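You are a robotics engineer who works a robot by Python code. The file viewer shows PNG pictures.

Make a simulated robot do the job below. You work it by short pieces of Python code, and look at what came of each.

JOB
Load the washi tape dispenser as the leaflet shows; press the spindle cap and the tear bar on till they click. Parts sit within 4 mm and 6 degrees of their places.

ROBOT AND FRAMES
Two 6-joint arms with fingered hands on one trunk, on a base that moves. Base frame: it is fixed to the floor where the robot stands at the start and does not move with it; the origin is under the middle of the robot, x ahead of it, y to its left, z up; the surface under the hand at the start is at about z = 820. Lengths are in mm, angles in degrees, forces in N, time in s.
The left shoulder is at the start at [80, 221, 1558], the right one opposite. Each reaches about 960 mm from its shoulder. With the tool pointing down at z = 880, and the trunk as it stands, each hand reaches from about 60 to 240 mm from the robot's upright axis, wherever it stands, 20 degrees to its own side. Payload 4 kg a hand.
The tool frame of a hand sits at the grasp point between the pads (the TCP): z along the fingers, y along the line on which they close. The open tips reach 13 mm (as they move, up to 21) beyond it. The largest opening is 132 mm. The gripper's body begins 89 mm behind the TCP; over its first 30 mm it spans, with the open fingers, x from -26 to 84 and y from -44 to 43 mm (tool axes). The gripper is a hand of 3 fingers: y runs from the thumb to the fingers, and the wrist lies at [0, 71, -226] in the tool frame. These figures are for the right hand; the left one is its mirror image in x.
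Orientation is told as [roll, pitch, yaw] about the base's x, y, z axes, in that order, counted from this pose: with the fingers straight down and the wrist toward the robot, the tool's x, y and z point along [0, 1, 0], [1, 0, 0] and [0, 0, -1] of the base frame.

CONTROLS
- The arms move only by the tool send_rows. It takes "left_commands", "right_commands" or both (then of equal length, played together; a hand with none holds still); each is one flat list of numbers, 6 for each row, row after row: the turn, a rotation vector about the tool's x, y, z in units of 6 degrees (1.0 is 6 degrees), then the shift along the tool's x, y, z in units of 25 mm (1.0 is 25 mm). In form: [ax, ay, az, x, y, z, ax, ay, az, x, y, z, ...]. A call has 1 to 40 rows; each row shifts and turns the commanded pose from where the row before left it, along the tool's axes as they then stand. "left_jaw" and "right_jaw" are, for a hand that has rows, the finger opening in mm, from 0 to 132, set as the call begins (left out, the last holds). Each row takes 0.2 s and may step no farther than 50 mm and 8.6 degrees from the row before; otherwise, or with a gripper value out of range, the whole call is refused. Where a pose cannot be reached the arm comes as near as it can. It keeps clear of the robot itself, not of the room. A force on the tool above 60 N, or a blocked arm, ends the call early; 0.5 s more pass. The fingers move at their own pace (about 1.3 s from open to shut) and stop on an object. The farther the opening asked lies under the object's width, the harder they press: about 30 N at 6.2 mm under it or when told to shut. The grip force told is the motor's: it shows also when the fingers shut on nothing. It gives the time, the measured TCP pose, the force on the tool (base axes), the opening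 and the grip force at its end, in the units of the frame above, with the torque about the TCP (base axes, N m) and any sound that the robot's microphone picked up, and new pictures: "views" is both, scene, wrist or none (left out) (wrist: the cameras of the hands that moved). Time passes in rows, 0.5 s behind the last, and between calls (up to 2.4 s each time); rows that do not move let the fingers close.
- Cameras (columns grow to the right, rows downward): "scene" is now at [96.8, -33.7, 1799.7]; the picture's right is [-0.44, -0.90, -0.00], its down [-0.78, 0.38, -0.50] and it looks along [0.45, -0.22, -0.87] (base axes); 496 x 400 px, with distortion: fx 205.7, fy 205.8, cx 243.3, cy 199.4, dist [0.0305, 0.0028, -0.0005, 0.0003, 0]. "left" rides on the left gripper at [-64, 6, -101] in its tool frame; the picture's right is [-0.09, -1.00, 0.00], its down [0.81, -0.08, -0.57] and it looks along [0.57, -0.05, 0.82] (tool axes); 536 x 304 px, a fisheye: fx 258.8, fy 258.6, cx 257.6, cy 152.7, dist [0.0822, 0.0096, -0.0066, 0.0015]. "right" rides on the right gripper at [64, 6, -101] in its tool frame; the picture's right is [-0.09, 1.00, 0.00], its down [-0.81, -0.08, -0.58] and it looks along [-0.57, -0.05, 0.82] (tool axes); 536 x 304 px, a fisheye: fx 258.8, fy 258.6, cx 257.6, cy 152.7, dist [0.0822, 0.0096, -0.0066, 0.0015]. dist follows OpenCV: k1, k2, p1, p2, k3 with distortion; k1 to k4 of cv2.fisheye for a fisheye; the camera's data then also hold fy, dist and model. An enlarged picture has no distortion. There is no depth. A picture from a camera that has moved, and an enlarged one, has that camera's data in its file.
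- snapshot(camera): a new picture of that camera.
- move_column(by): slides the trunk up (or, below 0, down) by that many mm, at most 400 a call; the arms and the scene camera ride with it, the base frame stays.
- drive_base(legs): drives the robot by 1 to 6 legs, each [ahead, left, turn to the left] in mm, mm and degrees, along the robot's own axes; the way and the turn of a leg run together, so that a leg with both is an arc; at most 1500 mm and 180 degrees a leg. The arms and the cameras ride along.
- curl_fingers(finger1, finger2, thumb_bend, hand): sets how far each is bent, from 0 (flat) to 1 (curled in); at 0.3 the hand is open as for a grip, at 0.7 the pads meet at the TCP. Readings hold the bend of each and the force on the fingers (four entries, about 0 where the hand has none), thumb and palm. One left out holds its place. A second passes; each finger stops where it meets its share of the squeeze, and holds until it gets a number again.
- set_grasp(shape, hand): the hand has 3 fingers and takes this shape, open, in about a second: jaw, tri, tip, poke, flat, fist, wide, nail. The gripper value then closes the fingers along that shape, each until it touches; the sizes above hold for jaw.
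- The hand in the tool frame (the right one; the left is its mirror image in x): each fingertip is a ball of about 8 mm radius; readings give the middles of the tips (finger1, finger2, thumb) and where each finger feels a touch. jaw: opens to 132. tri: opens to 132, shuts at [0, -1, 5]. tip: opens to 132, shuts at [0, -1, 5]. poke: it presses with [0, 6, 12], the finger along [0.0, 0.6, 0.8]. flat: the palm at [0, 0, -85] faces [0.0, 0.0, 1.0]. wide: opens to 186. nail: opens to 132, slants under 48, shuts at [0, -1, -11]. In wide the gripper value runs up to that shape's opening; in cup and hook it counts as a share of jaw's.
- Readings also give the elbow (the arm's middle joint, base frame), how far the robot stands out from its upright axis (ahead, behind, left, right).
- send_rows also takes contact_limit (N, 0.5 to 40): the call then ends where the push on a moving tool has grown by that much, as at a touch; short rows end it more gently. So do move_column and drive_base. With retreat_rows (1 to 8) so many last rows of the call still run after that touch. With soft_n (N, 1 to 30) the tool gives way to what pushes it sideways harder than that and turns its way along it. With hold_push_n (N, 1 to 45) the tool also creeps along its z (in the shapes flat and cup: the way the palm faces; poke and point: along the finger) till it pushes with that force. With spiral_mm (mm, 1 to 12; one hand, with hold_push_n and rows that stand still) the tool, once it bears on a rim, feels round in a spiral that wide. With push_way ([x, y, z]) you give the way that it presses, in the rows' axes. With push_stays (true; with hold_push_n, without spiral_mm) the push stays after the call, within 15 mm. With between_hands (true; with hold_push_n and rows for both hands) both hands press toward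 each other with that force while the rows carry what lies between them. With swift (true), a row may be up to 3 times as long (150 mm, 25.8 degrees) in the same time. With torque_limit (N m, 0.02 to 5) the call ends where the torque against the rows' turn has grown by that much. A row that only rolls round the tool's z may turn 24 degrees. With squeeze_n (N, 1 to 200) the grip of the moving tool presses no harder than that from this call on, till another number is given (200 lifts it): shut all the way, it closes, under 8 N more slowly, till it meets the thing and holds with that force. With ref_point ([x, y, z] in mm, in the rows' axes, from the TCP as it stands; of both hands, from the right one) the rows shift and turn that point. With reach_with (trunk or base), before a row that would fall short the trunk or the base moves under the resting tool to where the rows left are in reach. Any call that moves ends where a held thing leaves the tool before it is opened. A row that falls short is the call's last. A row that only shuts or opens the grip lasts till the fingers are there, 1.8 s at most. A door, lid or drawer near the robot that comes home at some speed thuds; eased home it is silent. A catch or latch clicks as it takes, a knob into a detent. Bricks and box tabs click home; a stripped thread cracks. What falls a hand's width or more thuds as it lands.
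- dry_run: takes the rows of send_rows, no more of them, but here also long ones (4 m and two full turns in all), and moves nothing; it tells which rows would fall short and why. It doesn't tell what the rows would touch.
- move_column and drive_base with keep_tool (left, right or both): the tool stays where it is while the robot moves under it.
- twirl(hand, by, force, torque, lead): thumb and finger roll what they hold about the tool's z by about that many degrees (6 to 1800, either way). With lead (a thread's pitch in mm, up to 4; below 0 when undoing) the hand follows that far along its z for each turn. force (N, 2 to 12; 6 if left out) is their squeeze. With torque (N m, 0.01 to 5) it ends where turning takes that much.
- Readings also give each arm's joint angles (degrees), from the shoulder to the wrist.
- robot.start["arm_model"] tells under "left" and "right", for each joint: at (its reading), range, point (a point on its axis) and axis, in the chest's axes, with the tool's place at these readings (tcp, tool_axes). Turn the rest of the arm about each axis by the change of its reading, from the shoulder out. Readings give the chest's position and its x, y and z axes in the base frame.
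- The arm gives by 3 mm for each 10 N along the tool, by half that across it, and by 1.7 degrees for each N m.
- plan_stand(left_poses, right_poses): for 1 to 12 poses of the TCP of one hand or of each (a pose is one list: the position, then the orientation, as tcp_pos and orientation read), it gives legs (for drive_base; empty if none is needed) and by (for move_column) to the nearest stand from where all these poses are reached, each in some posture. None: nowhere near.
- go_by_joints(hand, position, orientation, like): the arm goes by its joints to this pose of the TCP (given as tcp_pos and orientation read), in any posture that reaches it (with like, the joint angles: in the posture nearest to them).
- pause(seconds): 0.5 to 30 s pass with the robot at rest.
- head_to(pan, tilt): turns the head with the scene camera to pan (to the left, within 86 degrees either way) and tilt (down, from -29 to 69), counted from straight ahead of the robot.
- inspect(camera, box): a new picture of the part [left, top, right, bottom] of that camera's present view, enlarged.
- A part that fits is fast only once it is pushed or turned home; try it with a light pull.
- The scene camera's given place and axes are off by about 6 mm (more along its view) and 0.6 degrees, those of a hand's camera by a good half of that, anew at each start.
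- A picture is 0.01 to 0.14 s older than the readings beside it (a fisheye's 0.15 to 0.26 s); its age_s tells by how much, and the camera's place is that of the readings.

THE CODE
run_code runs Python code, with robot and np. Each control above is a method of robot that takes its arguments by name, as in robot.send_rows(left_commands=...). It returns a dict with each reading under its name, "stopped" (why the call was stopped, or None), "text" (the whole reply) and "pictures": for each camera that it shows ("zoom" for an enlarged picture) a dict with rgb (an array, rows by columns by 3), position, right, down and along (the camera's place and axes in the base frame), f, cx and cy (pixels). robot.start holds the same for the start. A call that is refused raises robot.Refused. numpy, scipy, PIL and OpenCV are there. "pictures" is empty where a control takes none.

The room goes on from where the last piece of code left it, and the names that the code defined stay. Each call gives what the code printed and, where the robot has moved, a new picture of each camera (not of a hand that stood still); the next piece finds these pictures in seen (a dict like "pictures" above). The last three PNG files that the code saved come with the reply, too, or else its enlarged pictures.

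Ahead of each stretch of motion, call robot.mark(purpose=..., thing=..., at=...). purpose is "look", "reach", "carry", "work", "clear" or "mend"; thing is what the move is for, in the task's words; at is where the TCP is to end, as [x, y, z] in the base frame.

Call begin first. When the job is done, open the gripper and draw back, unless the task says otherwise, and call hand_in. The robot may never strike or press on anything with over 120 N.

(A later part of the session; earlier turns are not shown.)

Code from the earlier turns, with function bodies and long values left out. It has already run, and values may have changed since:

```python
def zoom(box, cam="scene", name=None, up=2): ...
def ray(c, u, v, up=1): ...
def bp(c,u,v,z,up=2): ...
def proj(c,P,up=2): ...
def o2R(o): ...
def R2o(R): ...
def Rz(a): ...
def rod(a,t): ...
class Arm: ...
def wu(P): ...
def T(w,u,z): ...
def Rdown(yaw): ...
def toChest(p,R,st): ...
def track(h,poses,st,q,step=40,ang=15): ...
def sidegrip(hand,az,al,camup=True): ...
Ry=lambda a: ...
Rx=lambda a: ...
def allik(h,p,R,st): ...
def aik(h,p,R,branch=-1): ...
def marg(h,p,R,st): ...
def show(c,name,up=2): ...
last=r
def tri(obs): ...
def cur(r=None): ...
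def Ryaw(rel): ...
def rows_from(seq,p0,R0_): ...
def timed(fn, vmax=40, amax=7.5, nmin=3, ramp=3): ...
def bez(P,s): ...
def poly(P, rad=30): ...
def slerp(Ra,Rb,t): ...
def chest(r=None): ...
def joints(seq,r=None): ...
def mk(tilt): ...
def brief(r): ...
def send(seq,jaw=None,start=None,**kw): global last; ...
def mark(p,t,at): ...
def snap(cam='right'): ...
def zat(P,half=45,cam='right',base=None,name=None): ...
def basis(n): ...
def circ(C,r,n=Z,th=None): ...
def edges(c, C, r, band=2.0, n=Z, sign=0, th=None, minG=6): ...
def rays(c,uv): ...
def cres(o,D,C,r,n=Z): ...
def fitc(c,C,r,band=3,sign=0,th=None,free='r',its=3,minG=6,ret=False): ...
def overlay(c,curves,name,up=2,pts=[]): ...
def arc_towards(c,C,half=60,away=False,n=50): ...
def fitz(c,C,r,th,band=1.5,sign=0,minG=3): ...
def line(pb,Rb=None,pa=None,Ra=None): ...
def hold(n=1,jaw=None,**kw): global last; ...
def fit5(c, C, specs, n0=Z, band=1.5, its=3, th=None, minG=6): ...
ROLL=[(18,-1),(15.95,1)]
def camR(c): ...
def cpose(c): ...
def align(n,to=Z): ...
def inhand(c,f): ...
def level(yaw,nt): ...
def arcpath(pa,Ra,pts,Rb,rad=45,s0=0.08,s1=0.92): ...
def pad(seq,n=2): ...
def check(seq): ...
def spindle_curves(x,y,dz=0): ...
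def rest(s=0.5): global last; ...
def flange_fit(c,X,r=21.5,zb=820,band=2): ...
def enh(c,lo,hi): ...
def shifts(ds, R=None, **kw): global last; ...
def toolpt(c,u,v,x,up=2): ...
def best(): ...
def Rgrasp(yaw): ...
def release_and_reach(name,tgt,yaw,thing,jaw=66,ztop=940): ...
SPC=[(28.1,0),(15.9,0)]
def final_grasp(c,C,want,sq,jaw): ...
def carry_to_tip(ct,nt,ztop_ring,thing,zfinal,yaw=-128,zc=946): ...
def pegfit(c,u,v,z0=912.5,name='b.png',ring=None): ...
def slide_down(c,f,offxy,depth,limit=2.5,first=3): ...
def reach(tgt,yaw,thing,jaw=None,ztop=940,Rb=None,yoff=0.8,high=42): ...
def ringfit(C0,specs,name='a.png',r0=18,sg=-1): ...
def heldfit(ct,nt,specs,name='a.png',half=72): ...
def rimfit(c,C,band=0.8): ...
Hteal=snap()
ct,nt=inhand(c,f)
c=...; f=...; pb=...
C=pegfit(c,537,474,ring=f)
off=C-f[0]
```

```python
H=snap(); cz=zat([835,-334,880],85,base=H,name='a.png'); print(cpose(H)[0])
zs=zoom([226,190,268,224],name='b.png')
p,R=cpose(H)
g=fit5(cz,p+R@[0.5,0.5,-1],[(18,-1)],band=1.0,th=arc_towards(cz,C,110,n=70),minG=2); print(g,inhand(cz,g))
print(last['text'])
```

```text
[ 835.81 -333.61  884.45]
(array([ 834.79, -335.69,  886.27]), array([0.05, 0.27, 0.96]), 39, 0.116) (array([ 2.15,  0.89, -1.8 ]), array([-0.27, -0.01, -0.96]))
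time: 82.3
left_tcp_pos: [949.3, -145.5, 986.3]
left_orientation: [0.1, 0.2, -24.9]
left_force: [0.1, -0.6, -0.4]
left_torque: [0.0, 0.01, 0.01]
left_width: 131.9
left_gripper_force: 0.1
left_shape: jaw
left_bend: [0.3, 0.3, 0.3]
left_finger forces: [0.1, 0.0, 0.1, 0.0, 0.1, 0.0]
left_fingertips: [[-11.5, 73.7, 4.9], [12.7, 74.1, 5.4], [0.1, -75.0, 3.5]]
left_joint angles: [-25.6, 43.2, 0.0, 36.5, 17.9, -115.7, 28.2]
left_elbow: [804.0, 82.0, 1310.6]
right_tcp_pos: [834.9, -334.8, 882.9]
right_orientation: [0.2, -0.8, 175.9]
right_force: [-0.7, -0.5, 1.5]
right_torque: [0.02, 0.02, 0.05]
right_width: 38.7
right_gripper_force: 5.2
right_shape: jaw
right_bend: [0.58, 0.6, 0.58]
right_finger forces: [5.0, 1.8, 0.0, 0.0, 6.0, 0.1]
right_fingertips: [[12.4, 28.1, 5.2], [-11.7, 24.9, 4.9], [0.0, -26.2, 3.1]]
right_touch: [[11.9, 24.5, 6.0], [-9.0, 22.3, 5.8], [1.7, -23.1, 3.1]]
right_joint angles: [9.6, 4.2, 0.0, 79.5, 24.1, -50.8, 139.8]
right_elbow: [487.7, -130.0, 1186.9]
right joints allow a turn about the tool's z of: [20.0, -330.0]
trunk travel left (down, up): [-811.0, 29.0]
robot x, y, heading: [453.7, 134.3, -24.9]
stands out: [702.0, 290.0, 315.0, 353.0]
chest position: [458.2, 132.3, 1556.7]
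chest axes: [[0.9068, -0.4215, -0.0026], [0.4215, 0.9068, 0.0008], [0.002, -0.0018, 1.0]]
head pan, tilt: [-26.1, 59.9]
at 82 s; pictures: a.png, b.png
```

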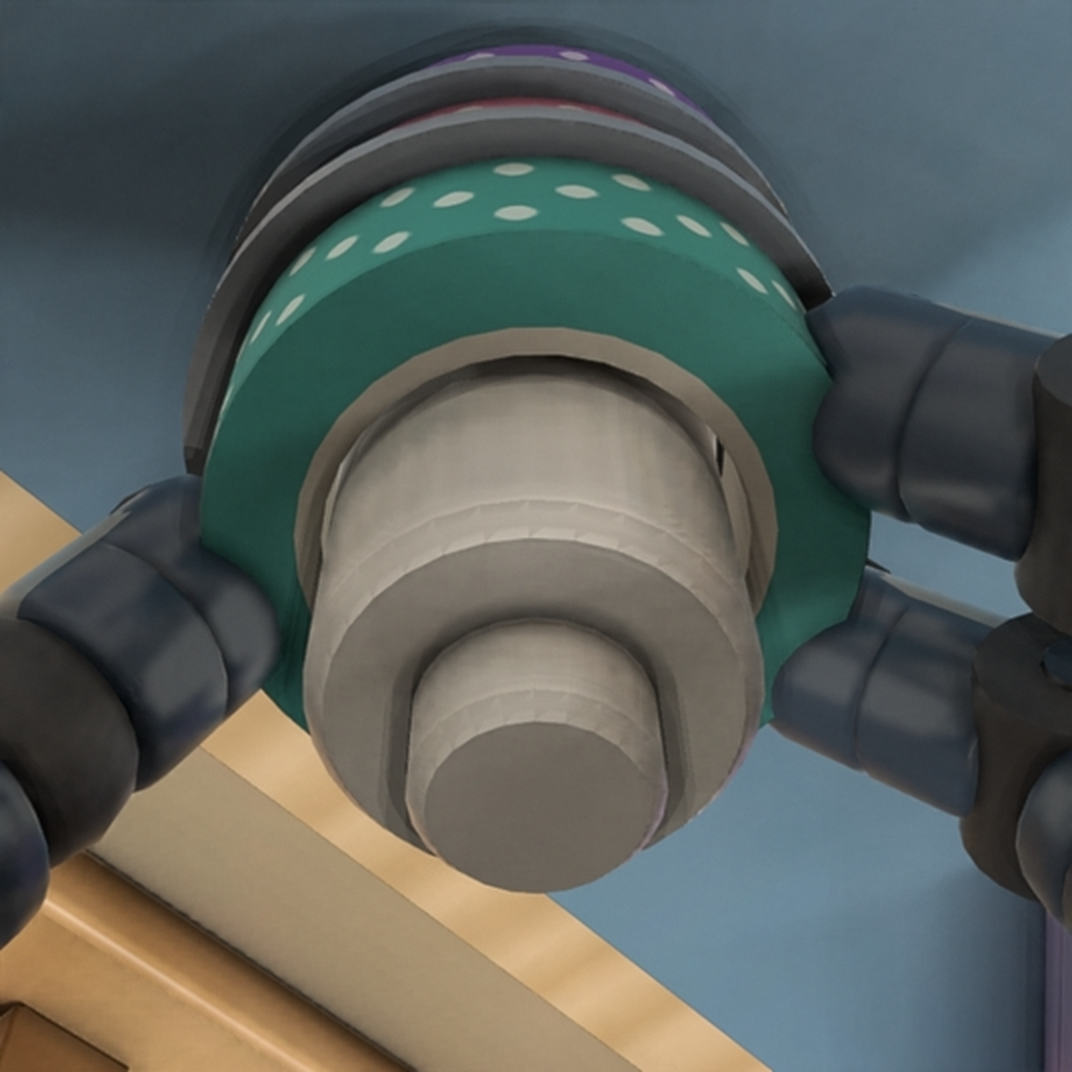

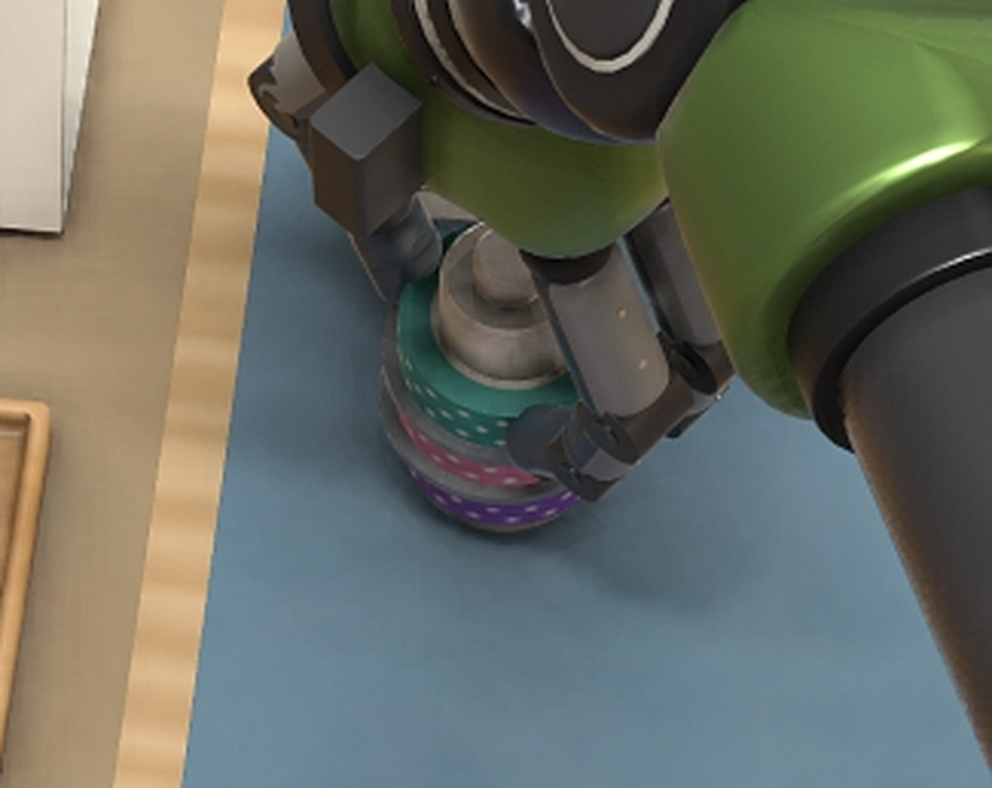

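```python
mark("clear","teal washi roll",[835,-334.5,940])
hold(1,jaw=67)
pb,Rb=reach([545.5,-525.2,851],-106,"third spacer")
c,f=ringfit([545.5,-525.2,841],SPC,r0=15.9,sg=0); print(pb,cpose(c)[0])
```

```text
t 83.7 stopped None 
 tcp [834.9, -334.8, 882.4] ori [0.3, -0.7, 175.8] F [0.7, 0.1, 0.5] T [-0.02, -0.02, 0.02] 
 width 66.8 grip 0.0 tips [[11.9, 40.9, 4.9], [-11.5, 41.8, 5.2], [-0.3, -42.8, 4.0]] ff [0.0, 0.0, 0.0, 0.0, 0.1, 0.0] 
 q [9.6, 4.1, 0.0, 79.5, 24.2, -50.8, 139.7] chest [458.4, 132.1, 1556.7]
  > right_mean force: [-0.06, 0.14, 0.54]
  > right joints allow a turn about the tool's z of: [20.0, -330.0]
rows 20 margins [ 48.06  66.38  54.23 124.97  23.78  29.16] err 0.006735356810441889 min|q6| 52.107496283216776
t 87.9 stopped None 
 tcp [545.6, -524.6, 852.4] ori [0.1, -1.3, -161.9] F [-0.4, 0.6, 0.4] T [0.01, -0.03, 0.01] 
 width 67.1 grip 0.1 tips [[11.9, 40.9, 4.9], [-11.5, 41.8, 5.2], [-0.3, -42.8, 4.0]] ff [0.0, 0.0, 0.1, 0.0, 0.1, 0.0] 
 q [59.0, 13.2, 0.0, 62.6, 37.8, -86.0, 71.7] chest [458.2, 130.5, 1557.7]
  > right_mean force: [-0.21, -0.12, -0.09]
  > right joints allow a turn about the tool's z of: [80.0, -260.0]
(array([ 545.6 , -524.21,  840.9 ]), array([-0., -0.,  1.]), 157, 0.043)
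[ 546.26 -524.95  850.98] [ 546.87 -523.45  852.79]
at 88 s; pictures: scene, right, a.png
```

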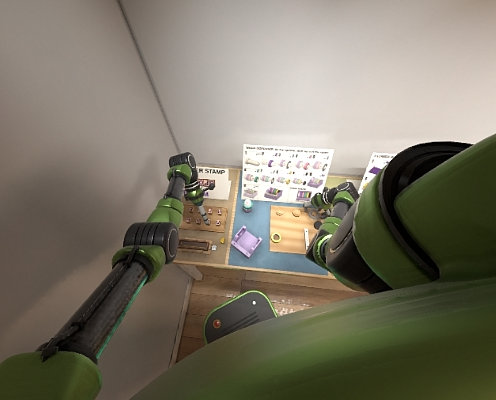

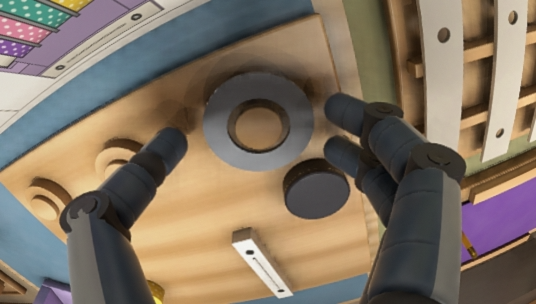

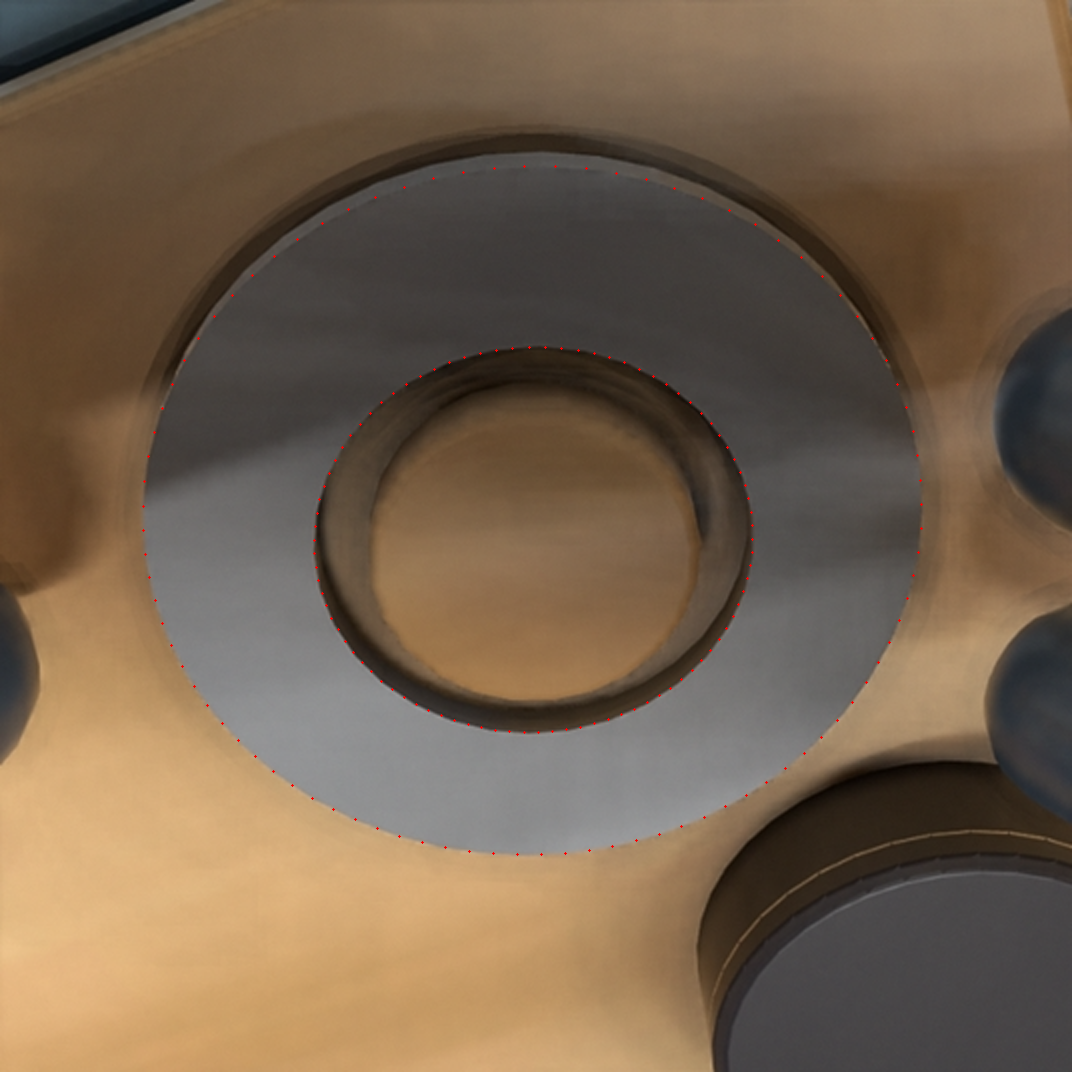

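```python
H=snap(); Hcap3=zat([499,-485,838],50,base=H,name='b.png'); Hbar3=zat([510,-395,835],60,base=H,name='c.png')
r=final_grasp(c,f[0],[0,0.4,2.9],9,40)
c,f=heldfit(np.array([0,0.4,2.9]),np.array([0,0.03,-1.]),SPC,name=None)
ct,nt=inhand(c,f)
if f[2]>120 and last['right_width']>47:
    SPX=np.array([834.8,-334.0,0.])
    pb,Rb=carry_to_tip(ct,nt,912,"third spacer",890)
    c,f=heldfit(ct,nt,SPC)
```

```text
move [-0.81 -0.62 -9.  ]
t 88.9 stopped None 
 tcp [543.9, -526.1, 841.9] ori [0.1, -1.3, -161.9] F [0.6, 0.7, 0.4] T [0.0, 0.01, 0.01] 
 width 67.1 grip 0.1 tips [[11.9, 40.9, 4.9], [-11.5, 41.8, 5.2], [-0.3, -42.8, 4.0]] ff [0.0, 0.0, 0.0, 0.2, 0.7, 0.1] 
 q [59.1, 14.0, 0.0, 60.0, 37.9, -84.6, 70.5] chest [458.2, 130.5, 1557.7]
  > right_touch: [-, -, [-0.8, -46.5, 13.8]]
  > right joints allow a turn about the tool's z of: [80.0, -260.0]
t 89.9 stopped None 
 tcp [543.8, -526.3, 841.6] ori [0.1, -1.3, -161.9] F [-0.4, -0.6, -0.1] T [-0.02, 0.03, 0.0] 
 width 49.5 grip 8.7 tips [[11.7, 33.4, 5.2], [-11.7, 32.4, 5.4], [-1.0, -33.2, 3.9]] ff [4.1, 3.6, 0.0, 0.0, 7.5, 0.0] 
 q [59.2, 14.0, 0.0, 59.8, 37.9, -84.6, 70.4] chest [458.2, 130.5, 1557.7]
  > right_mean force: [0.3, 0.19, 0.83]
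  > right_touch: [[8.8, 27.6, 5.1], [-10.6, 26.6, 5.2], [0.0, -26.3, 4.1]]
  > right joints allow a turn about the tool's z of: [80.0, -260.0]
(array([ 544.32, -524.14,  841.74]), array([ 0.  , -0.01,  1.  ]), 155, 0.047) (array([-0.66,  0.16,  2.14]), array([ 0.01,  0.02, -1.  ]))
rows 23 margins [ 47.86  66.05  53.38 125.29  24.17  28.29] err 0.004690445324249849 min|q6| 56.0833534412611
t 94.6 stopped None 
 tcp [837.8, -335.4, 914.9] ori [0.4, -1.5, 176.1] F [-0.4, 0.3, -0.3] T [-0.01, 0.0, 0.0] 
 width 49.0 grip 9.4 tips [[11.7, 33.4, 5.2], [-11.7, 32.4, 5.4], [-1.0, -33.2, 3.9]] ff [4.6, 4.2, 0.1, 0.0, 8.3, 0.0] 
 q [9.2, 3.8, 0.0, 85.4, 21.9, -56.3, 142.6] chest [459.5, 131.6, 1558.5]
  > right_mean force: [-0.03, -0.28, -0.02]
  > right_touch: [[8.8, 27.3, 5.0], [-10.0, 26.2, 4.6], [0.3, -26.6, 3.0]]
  > right joints allow a turn about the tool's z of: [20.0, -120.0]
(array([ 836.74, -333.54,  913.97]), array([-0.02, -0.  ,  1.  ]), 146, 0.051) (array([-0.55,  0.25,  1.95]), array([ 0.01,  0.05, -1.  ]))
at 95 s; pictures: scene, right, b.png, c.png, a.png
```

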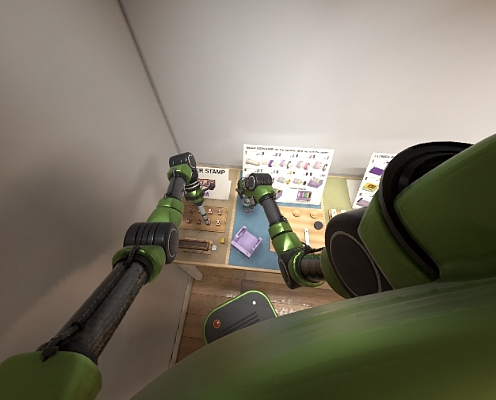

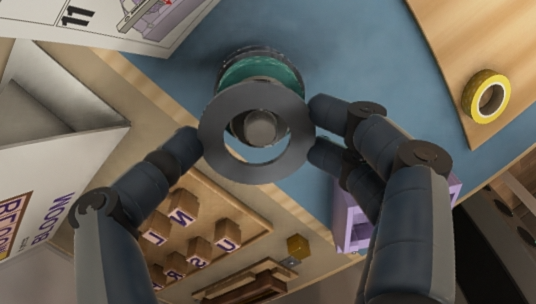

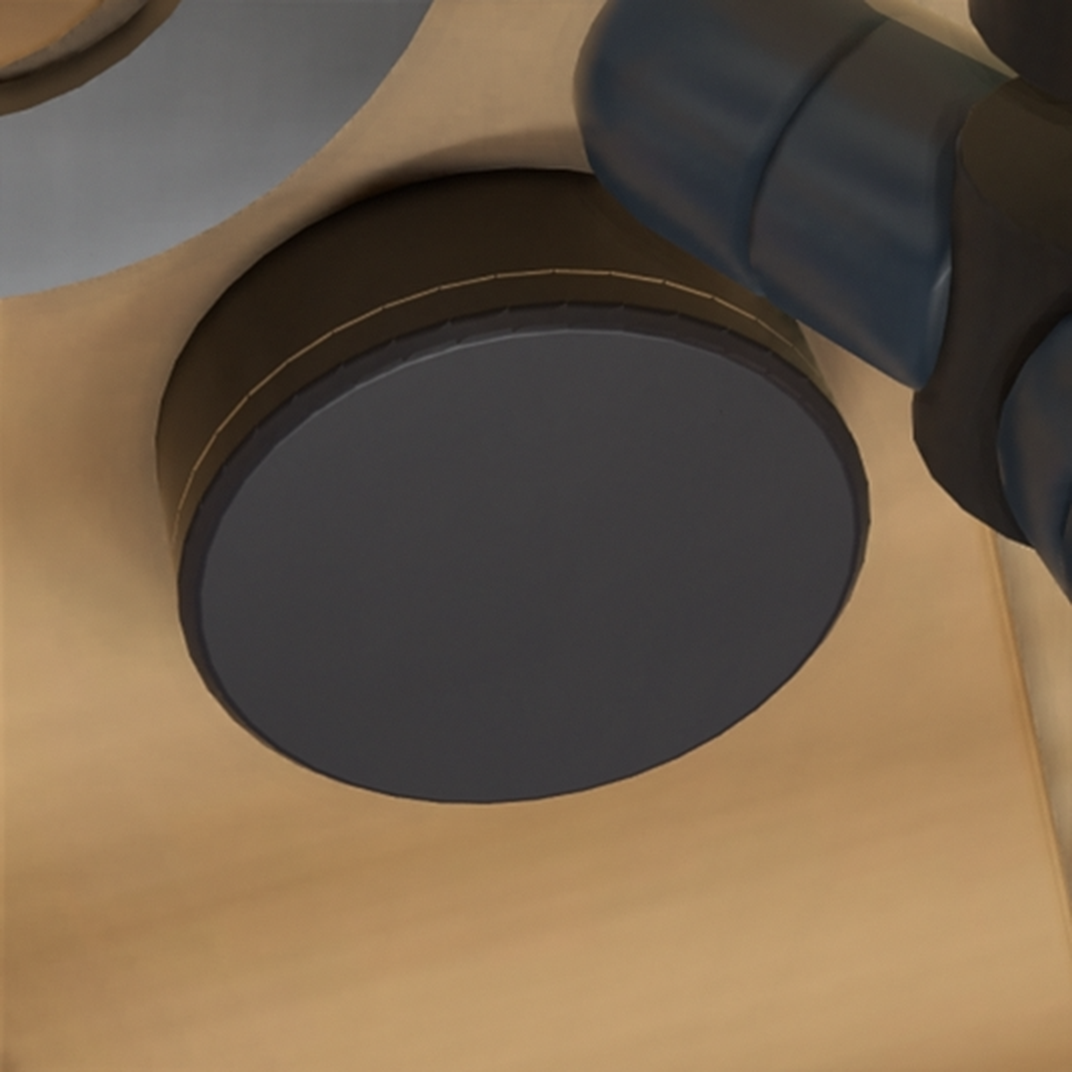

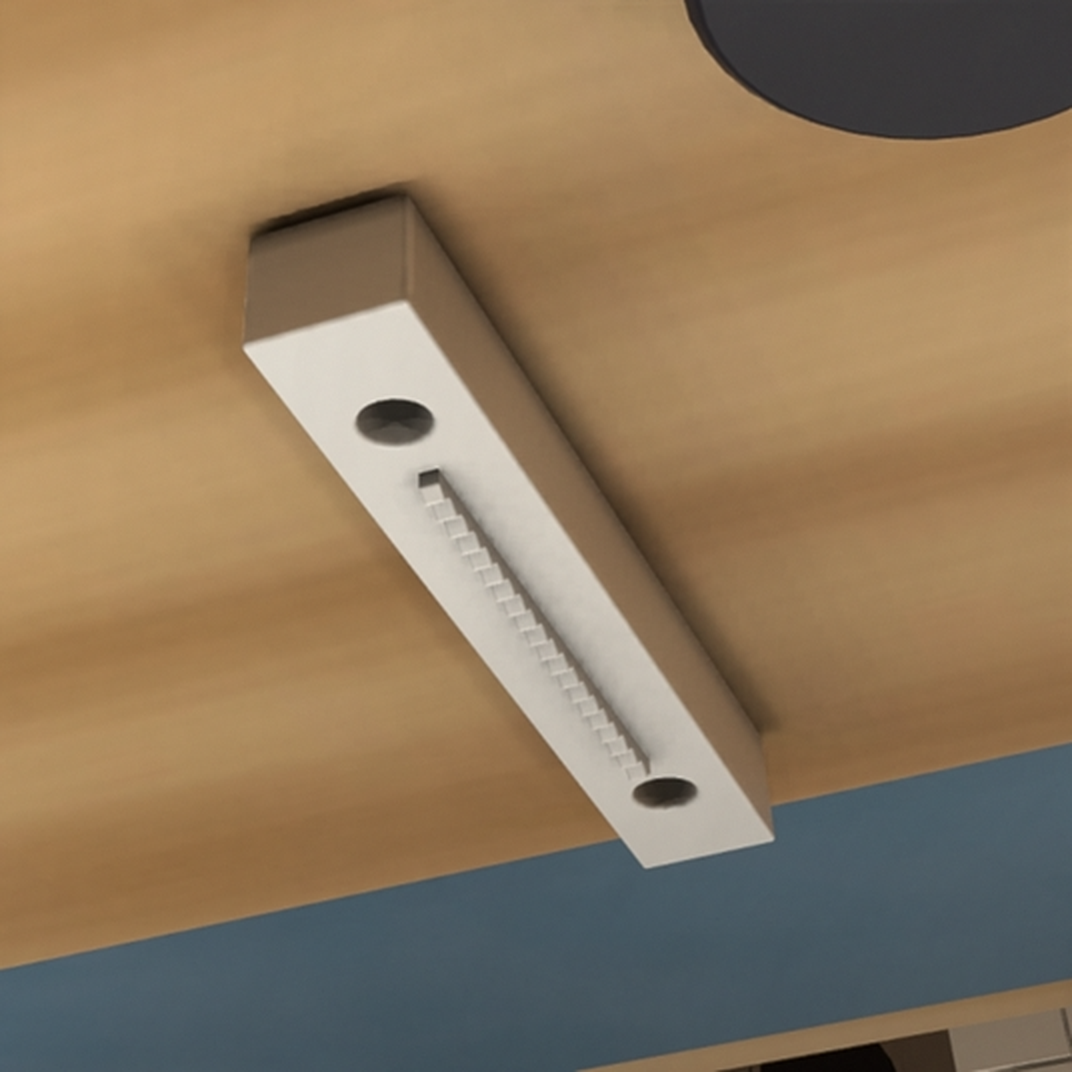

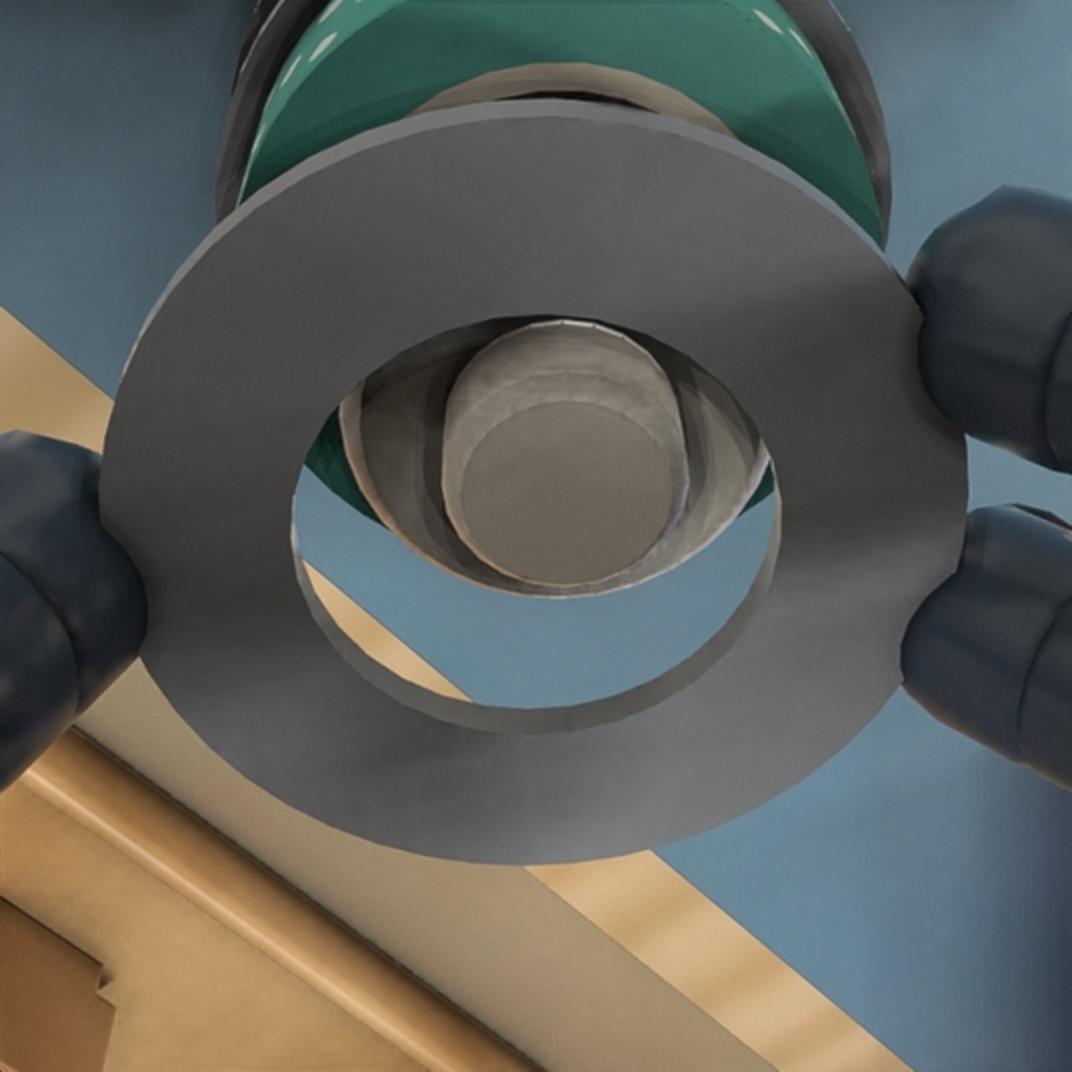

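```python
C=pegfit(c,567,492,ring=f); off=C-f[0]; print('offset',off,np.degrees(f[1][:2]))
if np.abs(off[:2]).max()<4.5:
    depth=(f[0][2]-3)-(C[2]-29.3)-0.4; print(depth)
    r=slide_down(c,f,(off[0],off[1]+0.4),depth)
    H=snap(); cz=zat([835,-335,886],85,base=H,name='a.png')
```

```text
peg [ 834.38 -336.35  913.78] 90 0.055
offset [-2.36 -2.81 -0.19] [-1.25 -0.02]
26.090858449635313
t 97.5 stopped stopped in row 10 (right hand): the force on the tool changed by as much as was asked; the commanded pose now lies on the row's line, as far along as the tool got 
 tcp [834.0, -337.7, 890.2] ori [0.7, -2.4, 176.2] F [0.0, 0.1, 1.2] T [0.02, -0.04, -0.01] 
 width 40.9 grip 9.2 tips [[11.7, 27.9, 4.9], [-11.9, 27.8, 5.6], [0.1, -28.2, 2.9]] ff [3.9, 3.4, 0.0, 0.1, 7.3, 0.0] 
 q [9.4, 4.8, 0.0, 80.2, 22.1, -53.2, 140.9] chest [459.5, 131.7, 1558.5]
  > right_touch: [[10.2, 25.1, 5.1], [-10.3, 24.8, 3.7], [1.0, -24.1, 3.9]]
  > right joints allow a turn about the tool's z of: [20.0, -330.0]
  > stopped in row 10 (right hand): the force on the tool changed by as much as was asked; the commanded pose now lies on the row's line, as far along as the tool got
at 98 s; pictures: scene, right, b.png, a.png
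```

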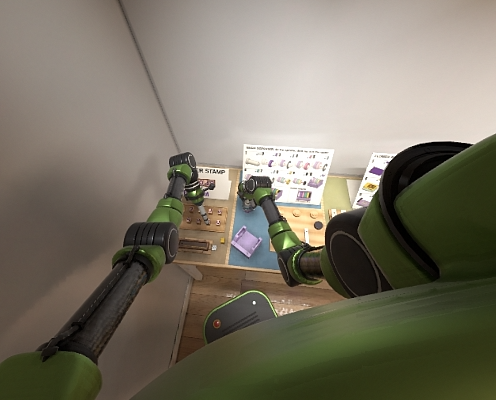

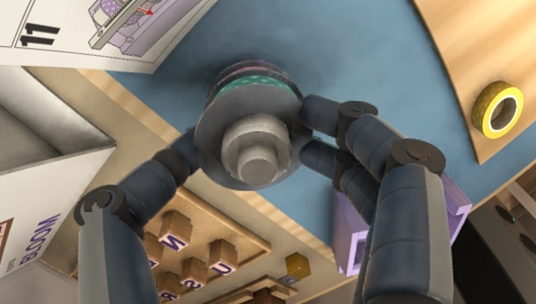

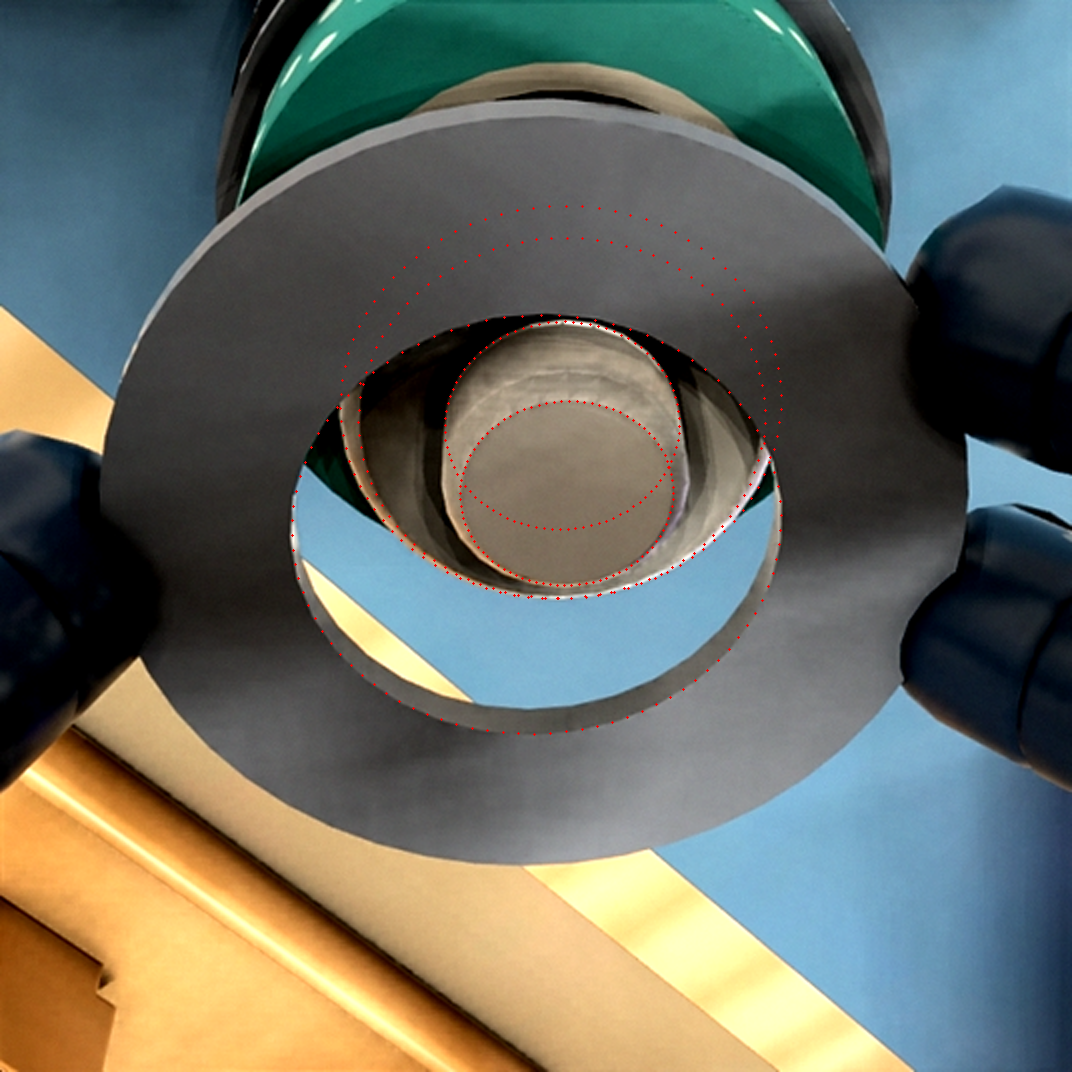

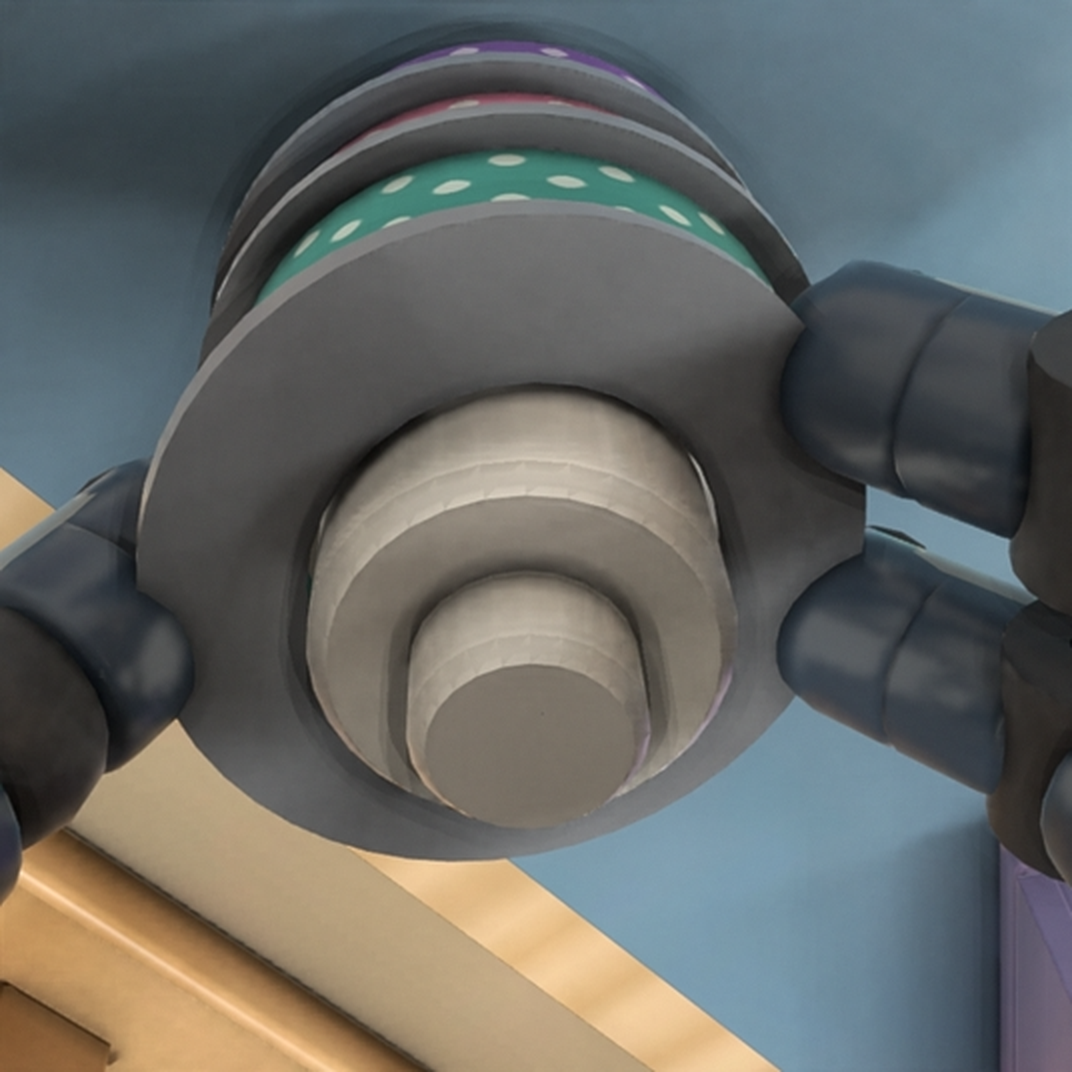

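```python
mark("clear","third spacer",[834,-337,940])
hold(1,jaw=67)
H=snap(); cz=zat([835,-335,886],85,base=H,name='b.png')
pb,Rb=reach([625,-298.8,852],-128,"yellow washi roll")
c,f=ringfit([625,-298.8,842.5],ROLL); print(pb,cpose(c)[0])
H=snap(); Hside=zat([834,-336,865],60,base=H,name='c.png'); Hyel=H
```

```text
t 98.9 stopped None 
 tcp [833.8, -337.8, 889.7] ori [0.7, -2.5, 176.2] F [0.7, 0.4, -0.6] T [-0.01, 0.04, 0.0] 
 width 66.3 grip 0.1 tips [[12.2, 41.3, 4.7], [-12.1, 41.4, 4.3], [-0.3, -42.9, 4.1]] ff [0.0, 0.0, 0.1, 0.1, 0.1, 0.0] 
 q [9.4, 4.8, 0.0, 80.2, 22.1, -53.2, 140.9] chest [459.6, 131.6, 1558.5]
  > right_mean force: [0.15, -0.06, 0.44]
  > right joints allow a turn about the tool's z of: [20.0, -330.0]
rows 16 margins [ 74.16  44.87  41.66 127.06  51.42  28.4 ] err 0.005894603172624139 min|q6| 54.30772954874514
t 102.2 stopped None 
 tcp [624.8, -298.3, 853.2] ori [-0.2, -1.4, 176.1] F [0.6, -0.3, 0.4] T [0.01, 0.03, 0.0] 
 width 66.5 grip 0.2 tips [[12.2, 41.3, 4.7], [-12.1, 41.4, 4.3], [-0.3, -42.9, 4.1]] ff [0.1, 0.1, 0.2, 0.1, 0.0, 0.0] 
 q [32.7, -20.5, 0.0, 97.6, 36.6, -57.8, 111.7] chest [457.4, 132.6, 1557.4]
  > right_mean force: [-0.02, -0.24, -0.07]
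  > right joints allow a turn about the tool's z of: [30.0, -100.0]
(array([ 625.73, -297.61,  842.69]), array([-0., -0.,  1.]), 180, 0.028)
[ 625.8  -298.86  851.98] [ 625.58 -297.75  852.59]
at 102 s; pictures: scene, right, b.png, a.png, c.png
```

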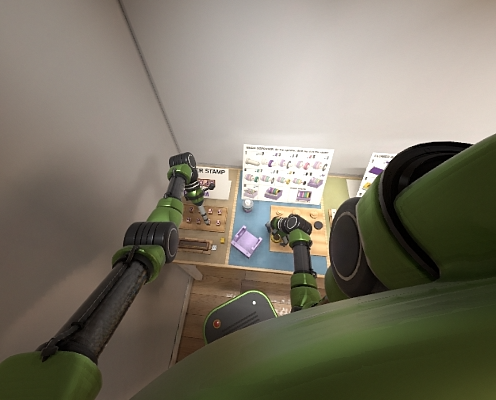

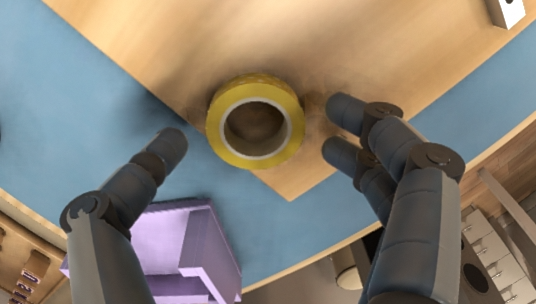

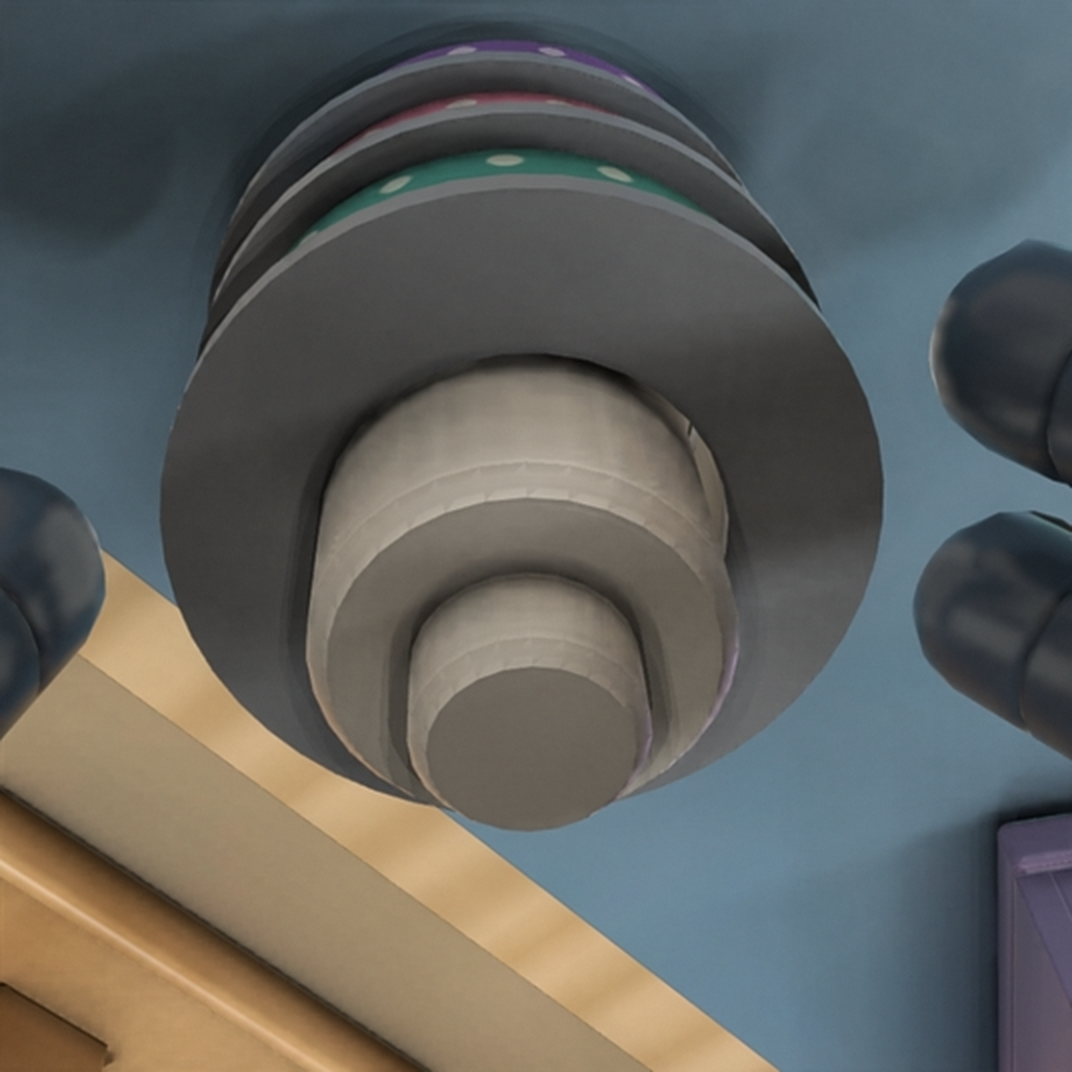

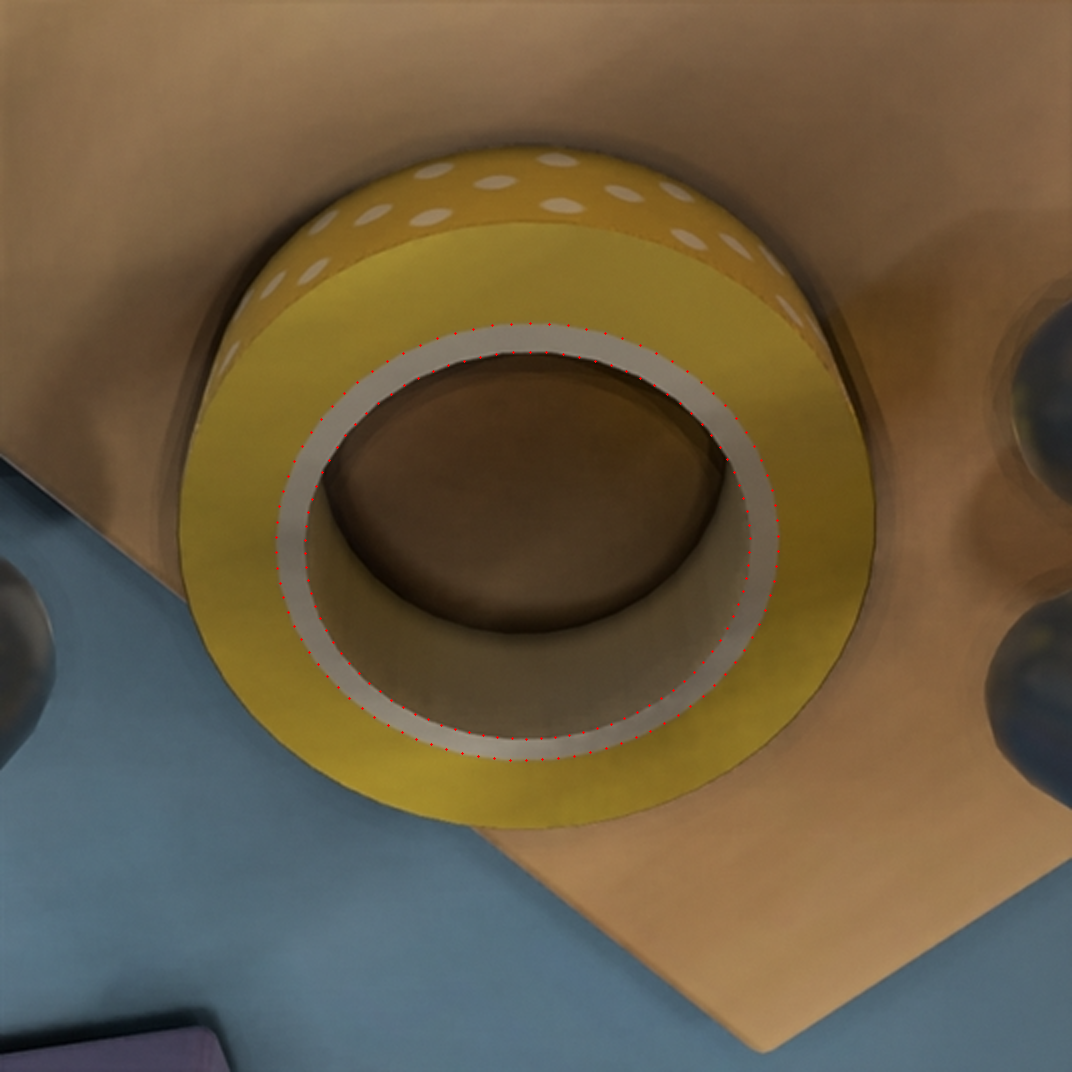

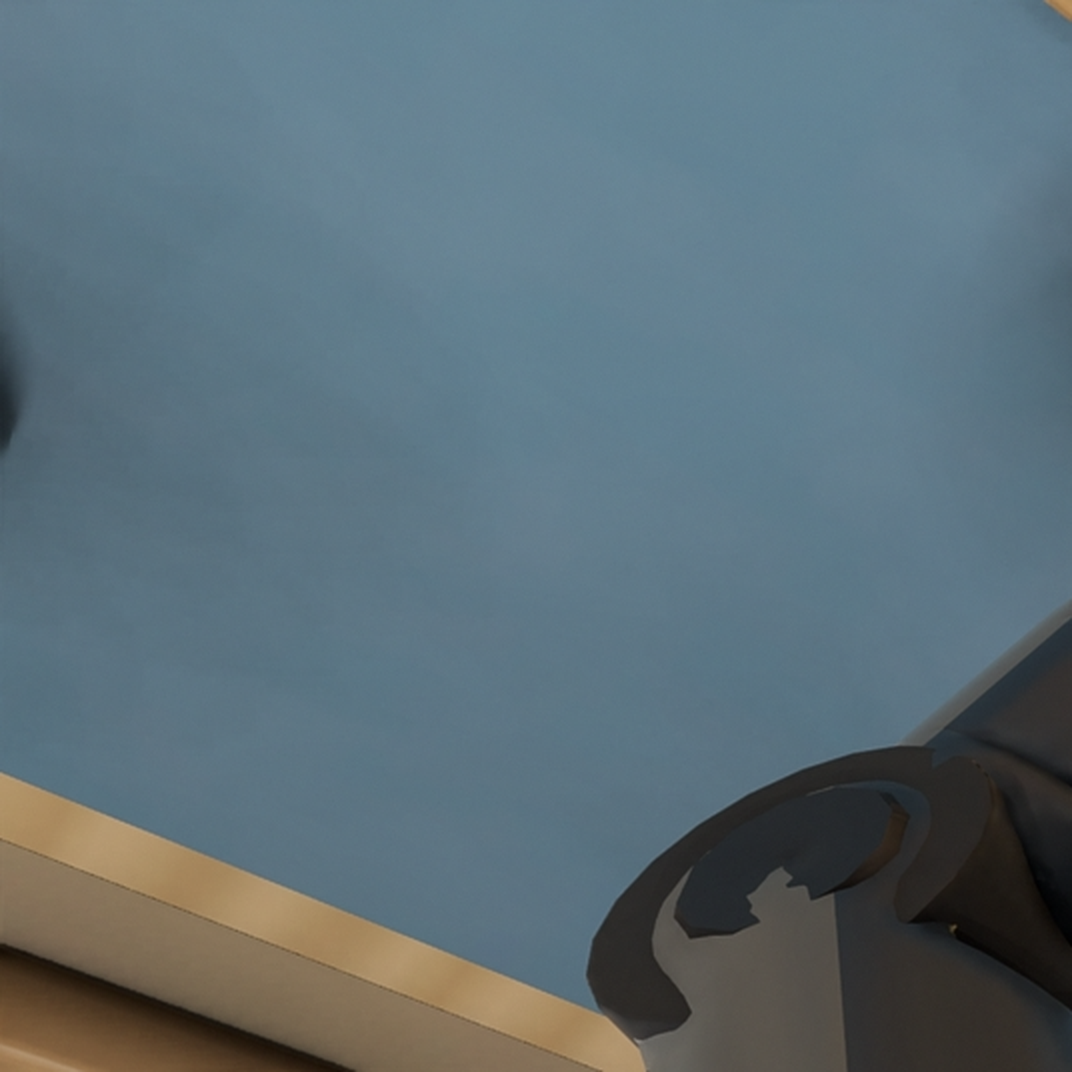

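```python
Hst1=zat([715,-200,850],100,base=Hyel,name='b.png')
zs=zoom([226,190,268,224],name='c.png')
r=final_grasp(c,f[0],[0,0.7,0.3],12,38)
c,f=heldfit(np.array([0,0.7,0.2]),np.array([0,0.03,-1.]),ROLL,name=None)
ct,nt=inhand(c,f)
if f[2]>140 and last['right_width']>40:
    SPX=np.array([834.5,-335.8,0.])
    pb,Rb=carry_to_tip(ct,nt,923,"yellow washi roll",902)
    c,f=heldfit(ct,nt,ROLL)
```

```text
move [ 0.85  0.08 -9.61]
t 103.3 stopped None 
 tcp [625.7, -298.5, 841.9] ori [-0.2, -1.4, 176.1] F [-0.4, -0.3, 0.2] T [-0.03, 0.03, -0.02] 
 width 66.5 grip 0.1 tips [[12.2, 41.3, 4.7], [-12.1, 41.4, 4.3], [-0.3, -42.9, 4.1]] ff [0.1, 0.0, 0.0, 0.1, 0.0, 0.0] 
 q [32.5, -19.9, 0.0, 95.5, 37.2, -56.4, 110.8] chest [457.4, 132.4, 1557.4]
  > right joints allow a turn about the tool's z of: [30.0, -110.0]
t 104.5 stopped None 
 tcp [624.4, -299.1, 843.4] ori [-0.2, -1.4, 176.1] F [0.4, -0.1, 1.0] T [-0.01, 0.02, 0.02] 
 width 44.6 grip 12.1 tips [[11.3, 30.6, 5.4], [-11.7, 28.3, 4.6], [0.3, -30.0, 2.5]] ff [5.2, 5.3, 0.0, 0.0, 10.4, 0.0] 
 q [32.5, -20.0, 0.0, 95.6, 37.2, -56.4, 110.8] chest [457.3, 132.4, 1557.4]
  > right_mean force: [0.28, 0.1, 0.0]
  > right_touch: [[9.3, 24.3, 4.1], [-9.9, 23.5, 4.5], [0.0, -23.2, 2.7]]
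  > right joints allow a turn about the tool's z of: [30.0, -110.0]
(array([ 625.38, -297.48,  843.65]), array([-0.02, -0.  ,  1.  ]), 180, 0.028) (array([ 0.06,  1.  , -0.97]), array([ 0.  ,  0.04, -1.  ]))
rows 18 margins [ 74.53  45.04  41.21 127.3   50.73  27.44] err 0.006374741441601414 min|q6| 57.40303748351717
t 108.2 stopped None 
 tcp [834.9, -336.6, 922.4] ori [0.2, -2.4, 176.1] F [-0.3, 0.7, 0.0] T [0.03, -0.01, 0.02] 
 width 44.4 grip 12.3 tips [[11.9, 29.1, 4.9], [-12.0, 27.9, 5.0], [0.3, -30.0, 2.5]] ff [5.1, 5.2, 0.0, 0.0, 10.1, 0.1] 
 q [9.4, 4.1, 0.0, 86.5, 21.1, -58.5, 143.7] chest [459.1, 131.4, 1558.7]
  > right_mean force: [0.16, 0.02, -0.08]
  > right_touch: [[8.5, 23.4, 3.5], [-8.6, 23.3, 3.7], [0.4, -24.0, 4.5]]
  > right joints allow a turn about the tool's z of: [20.0, -110.0]
(array([ 835.59, -336.42,  923.51]), array([0.01, 0.01, 1.  ]), 178, 0.034) (array([ 0.16,  0.33, -0.85]), array([-0.  ,  0.03, -1.  ]))
at 108 s; pictures: scene, right, b.png, c.png, a.png
```

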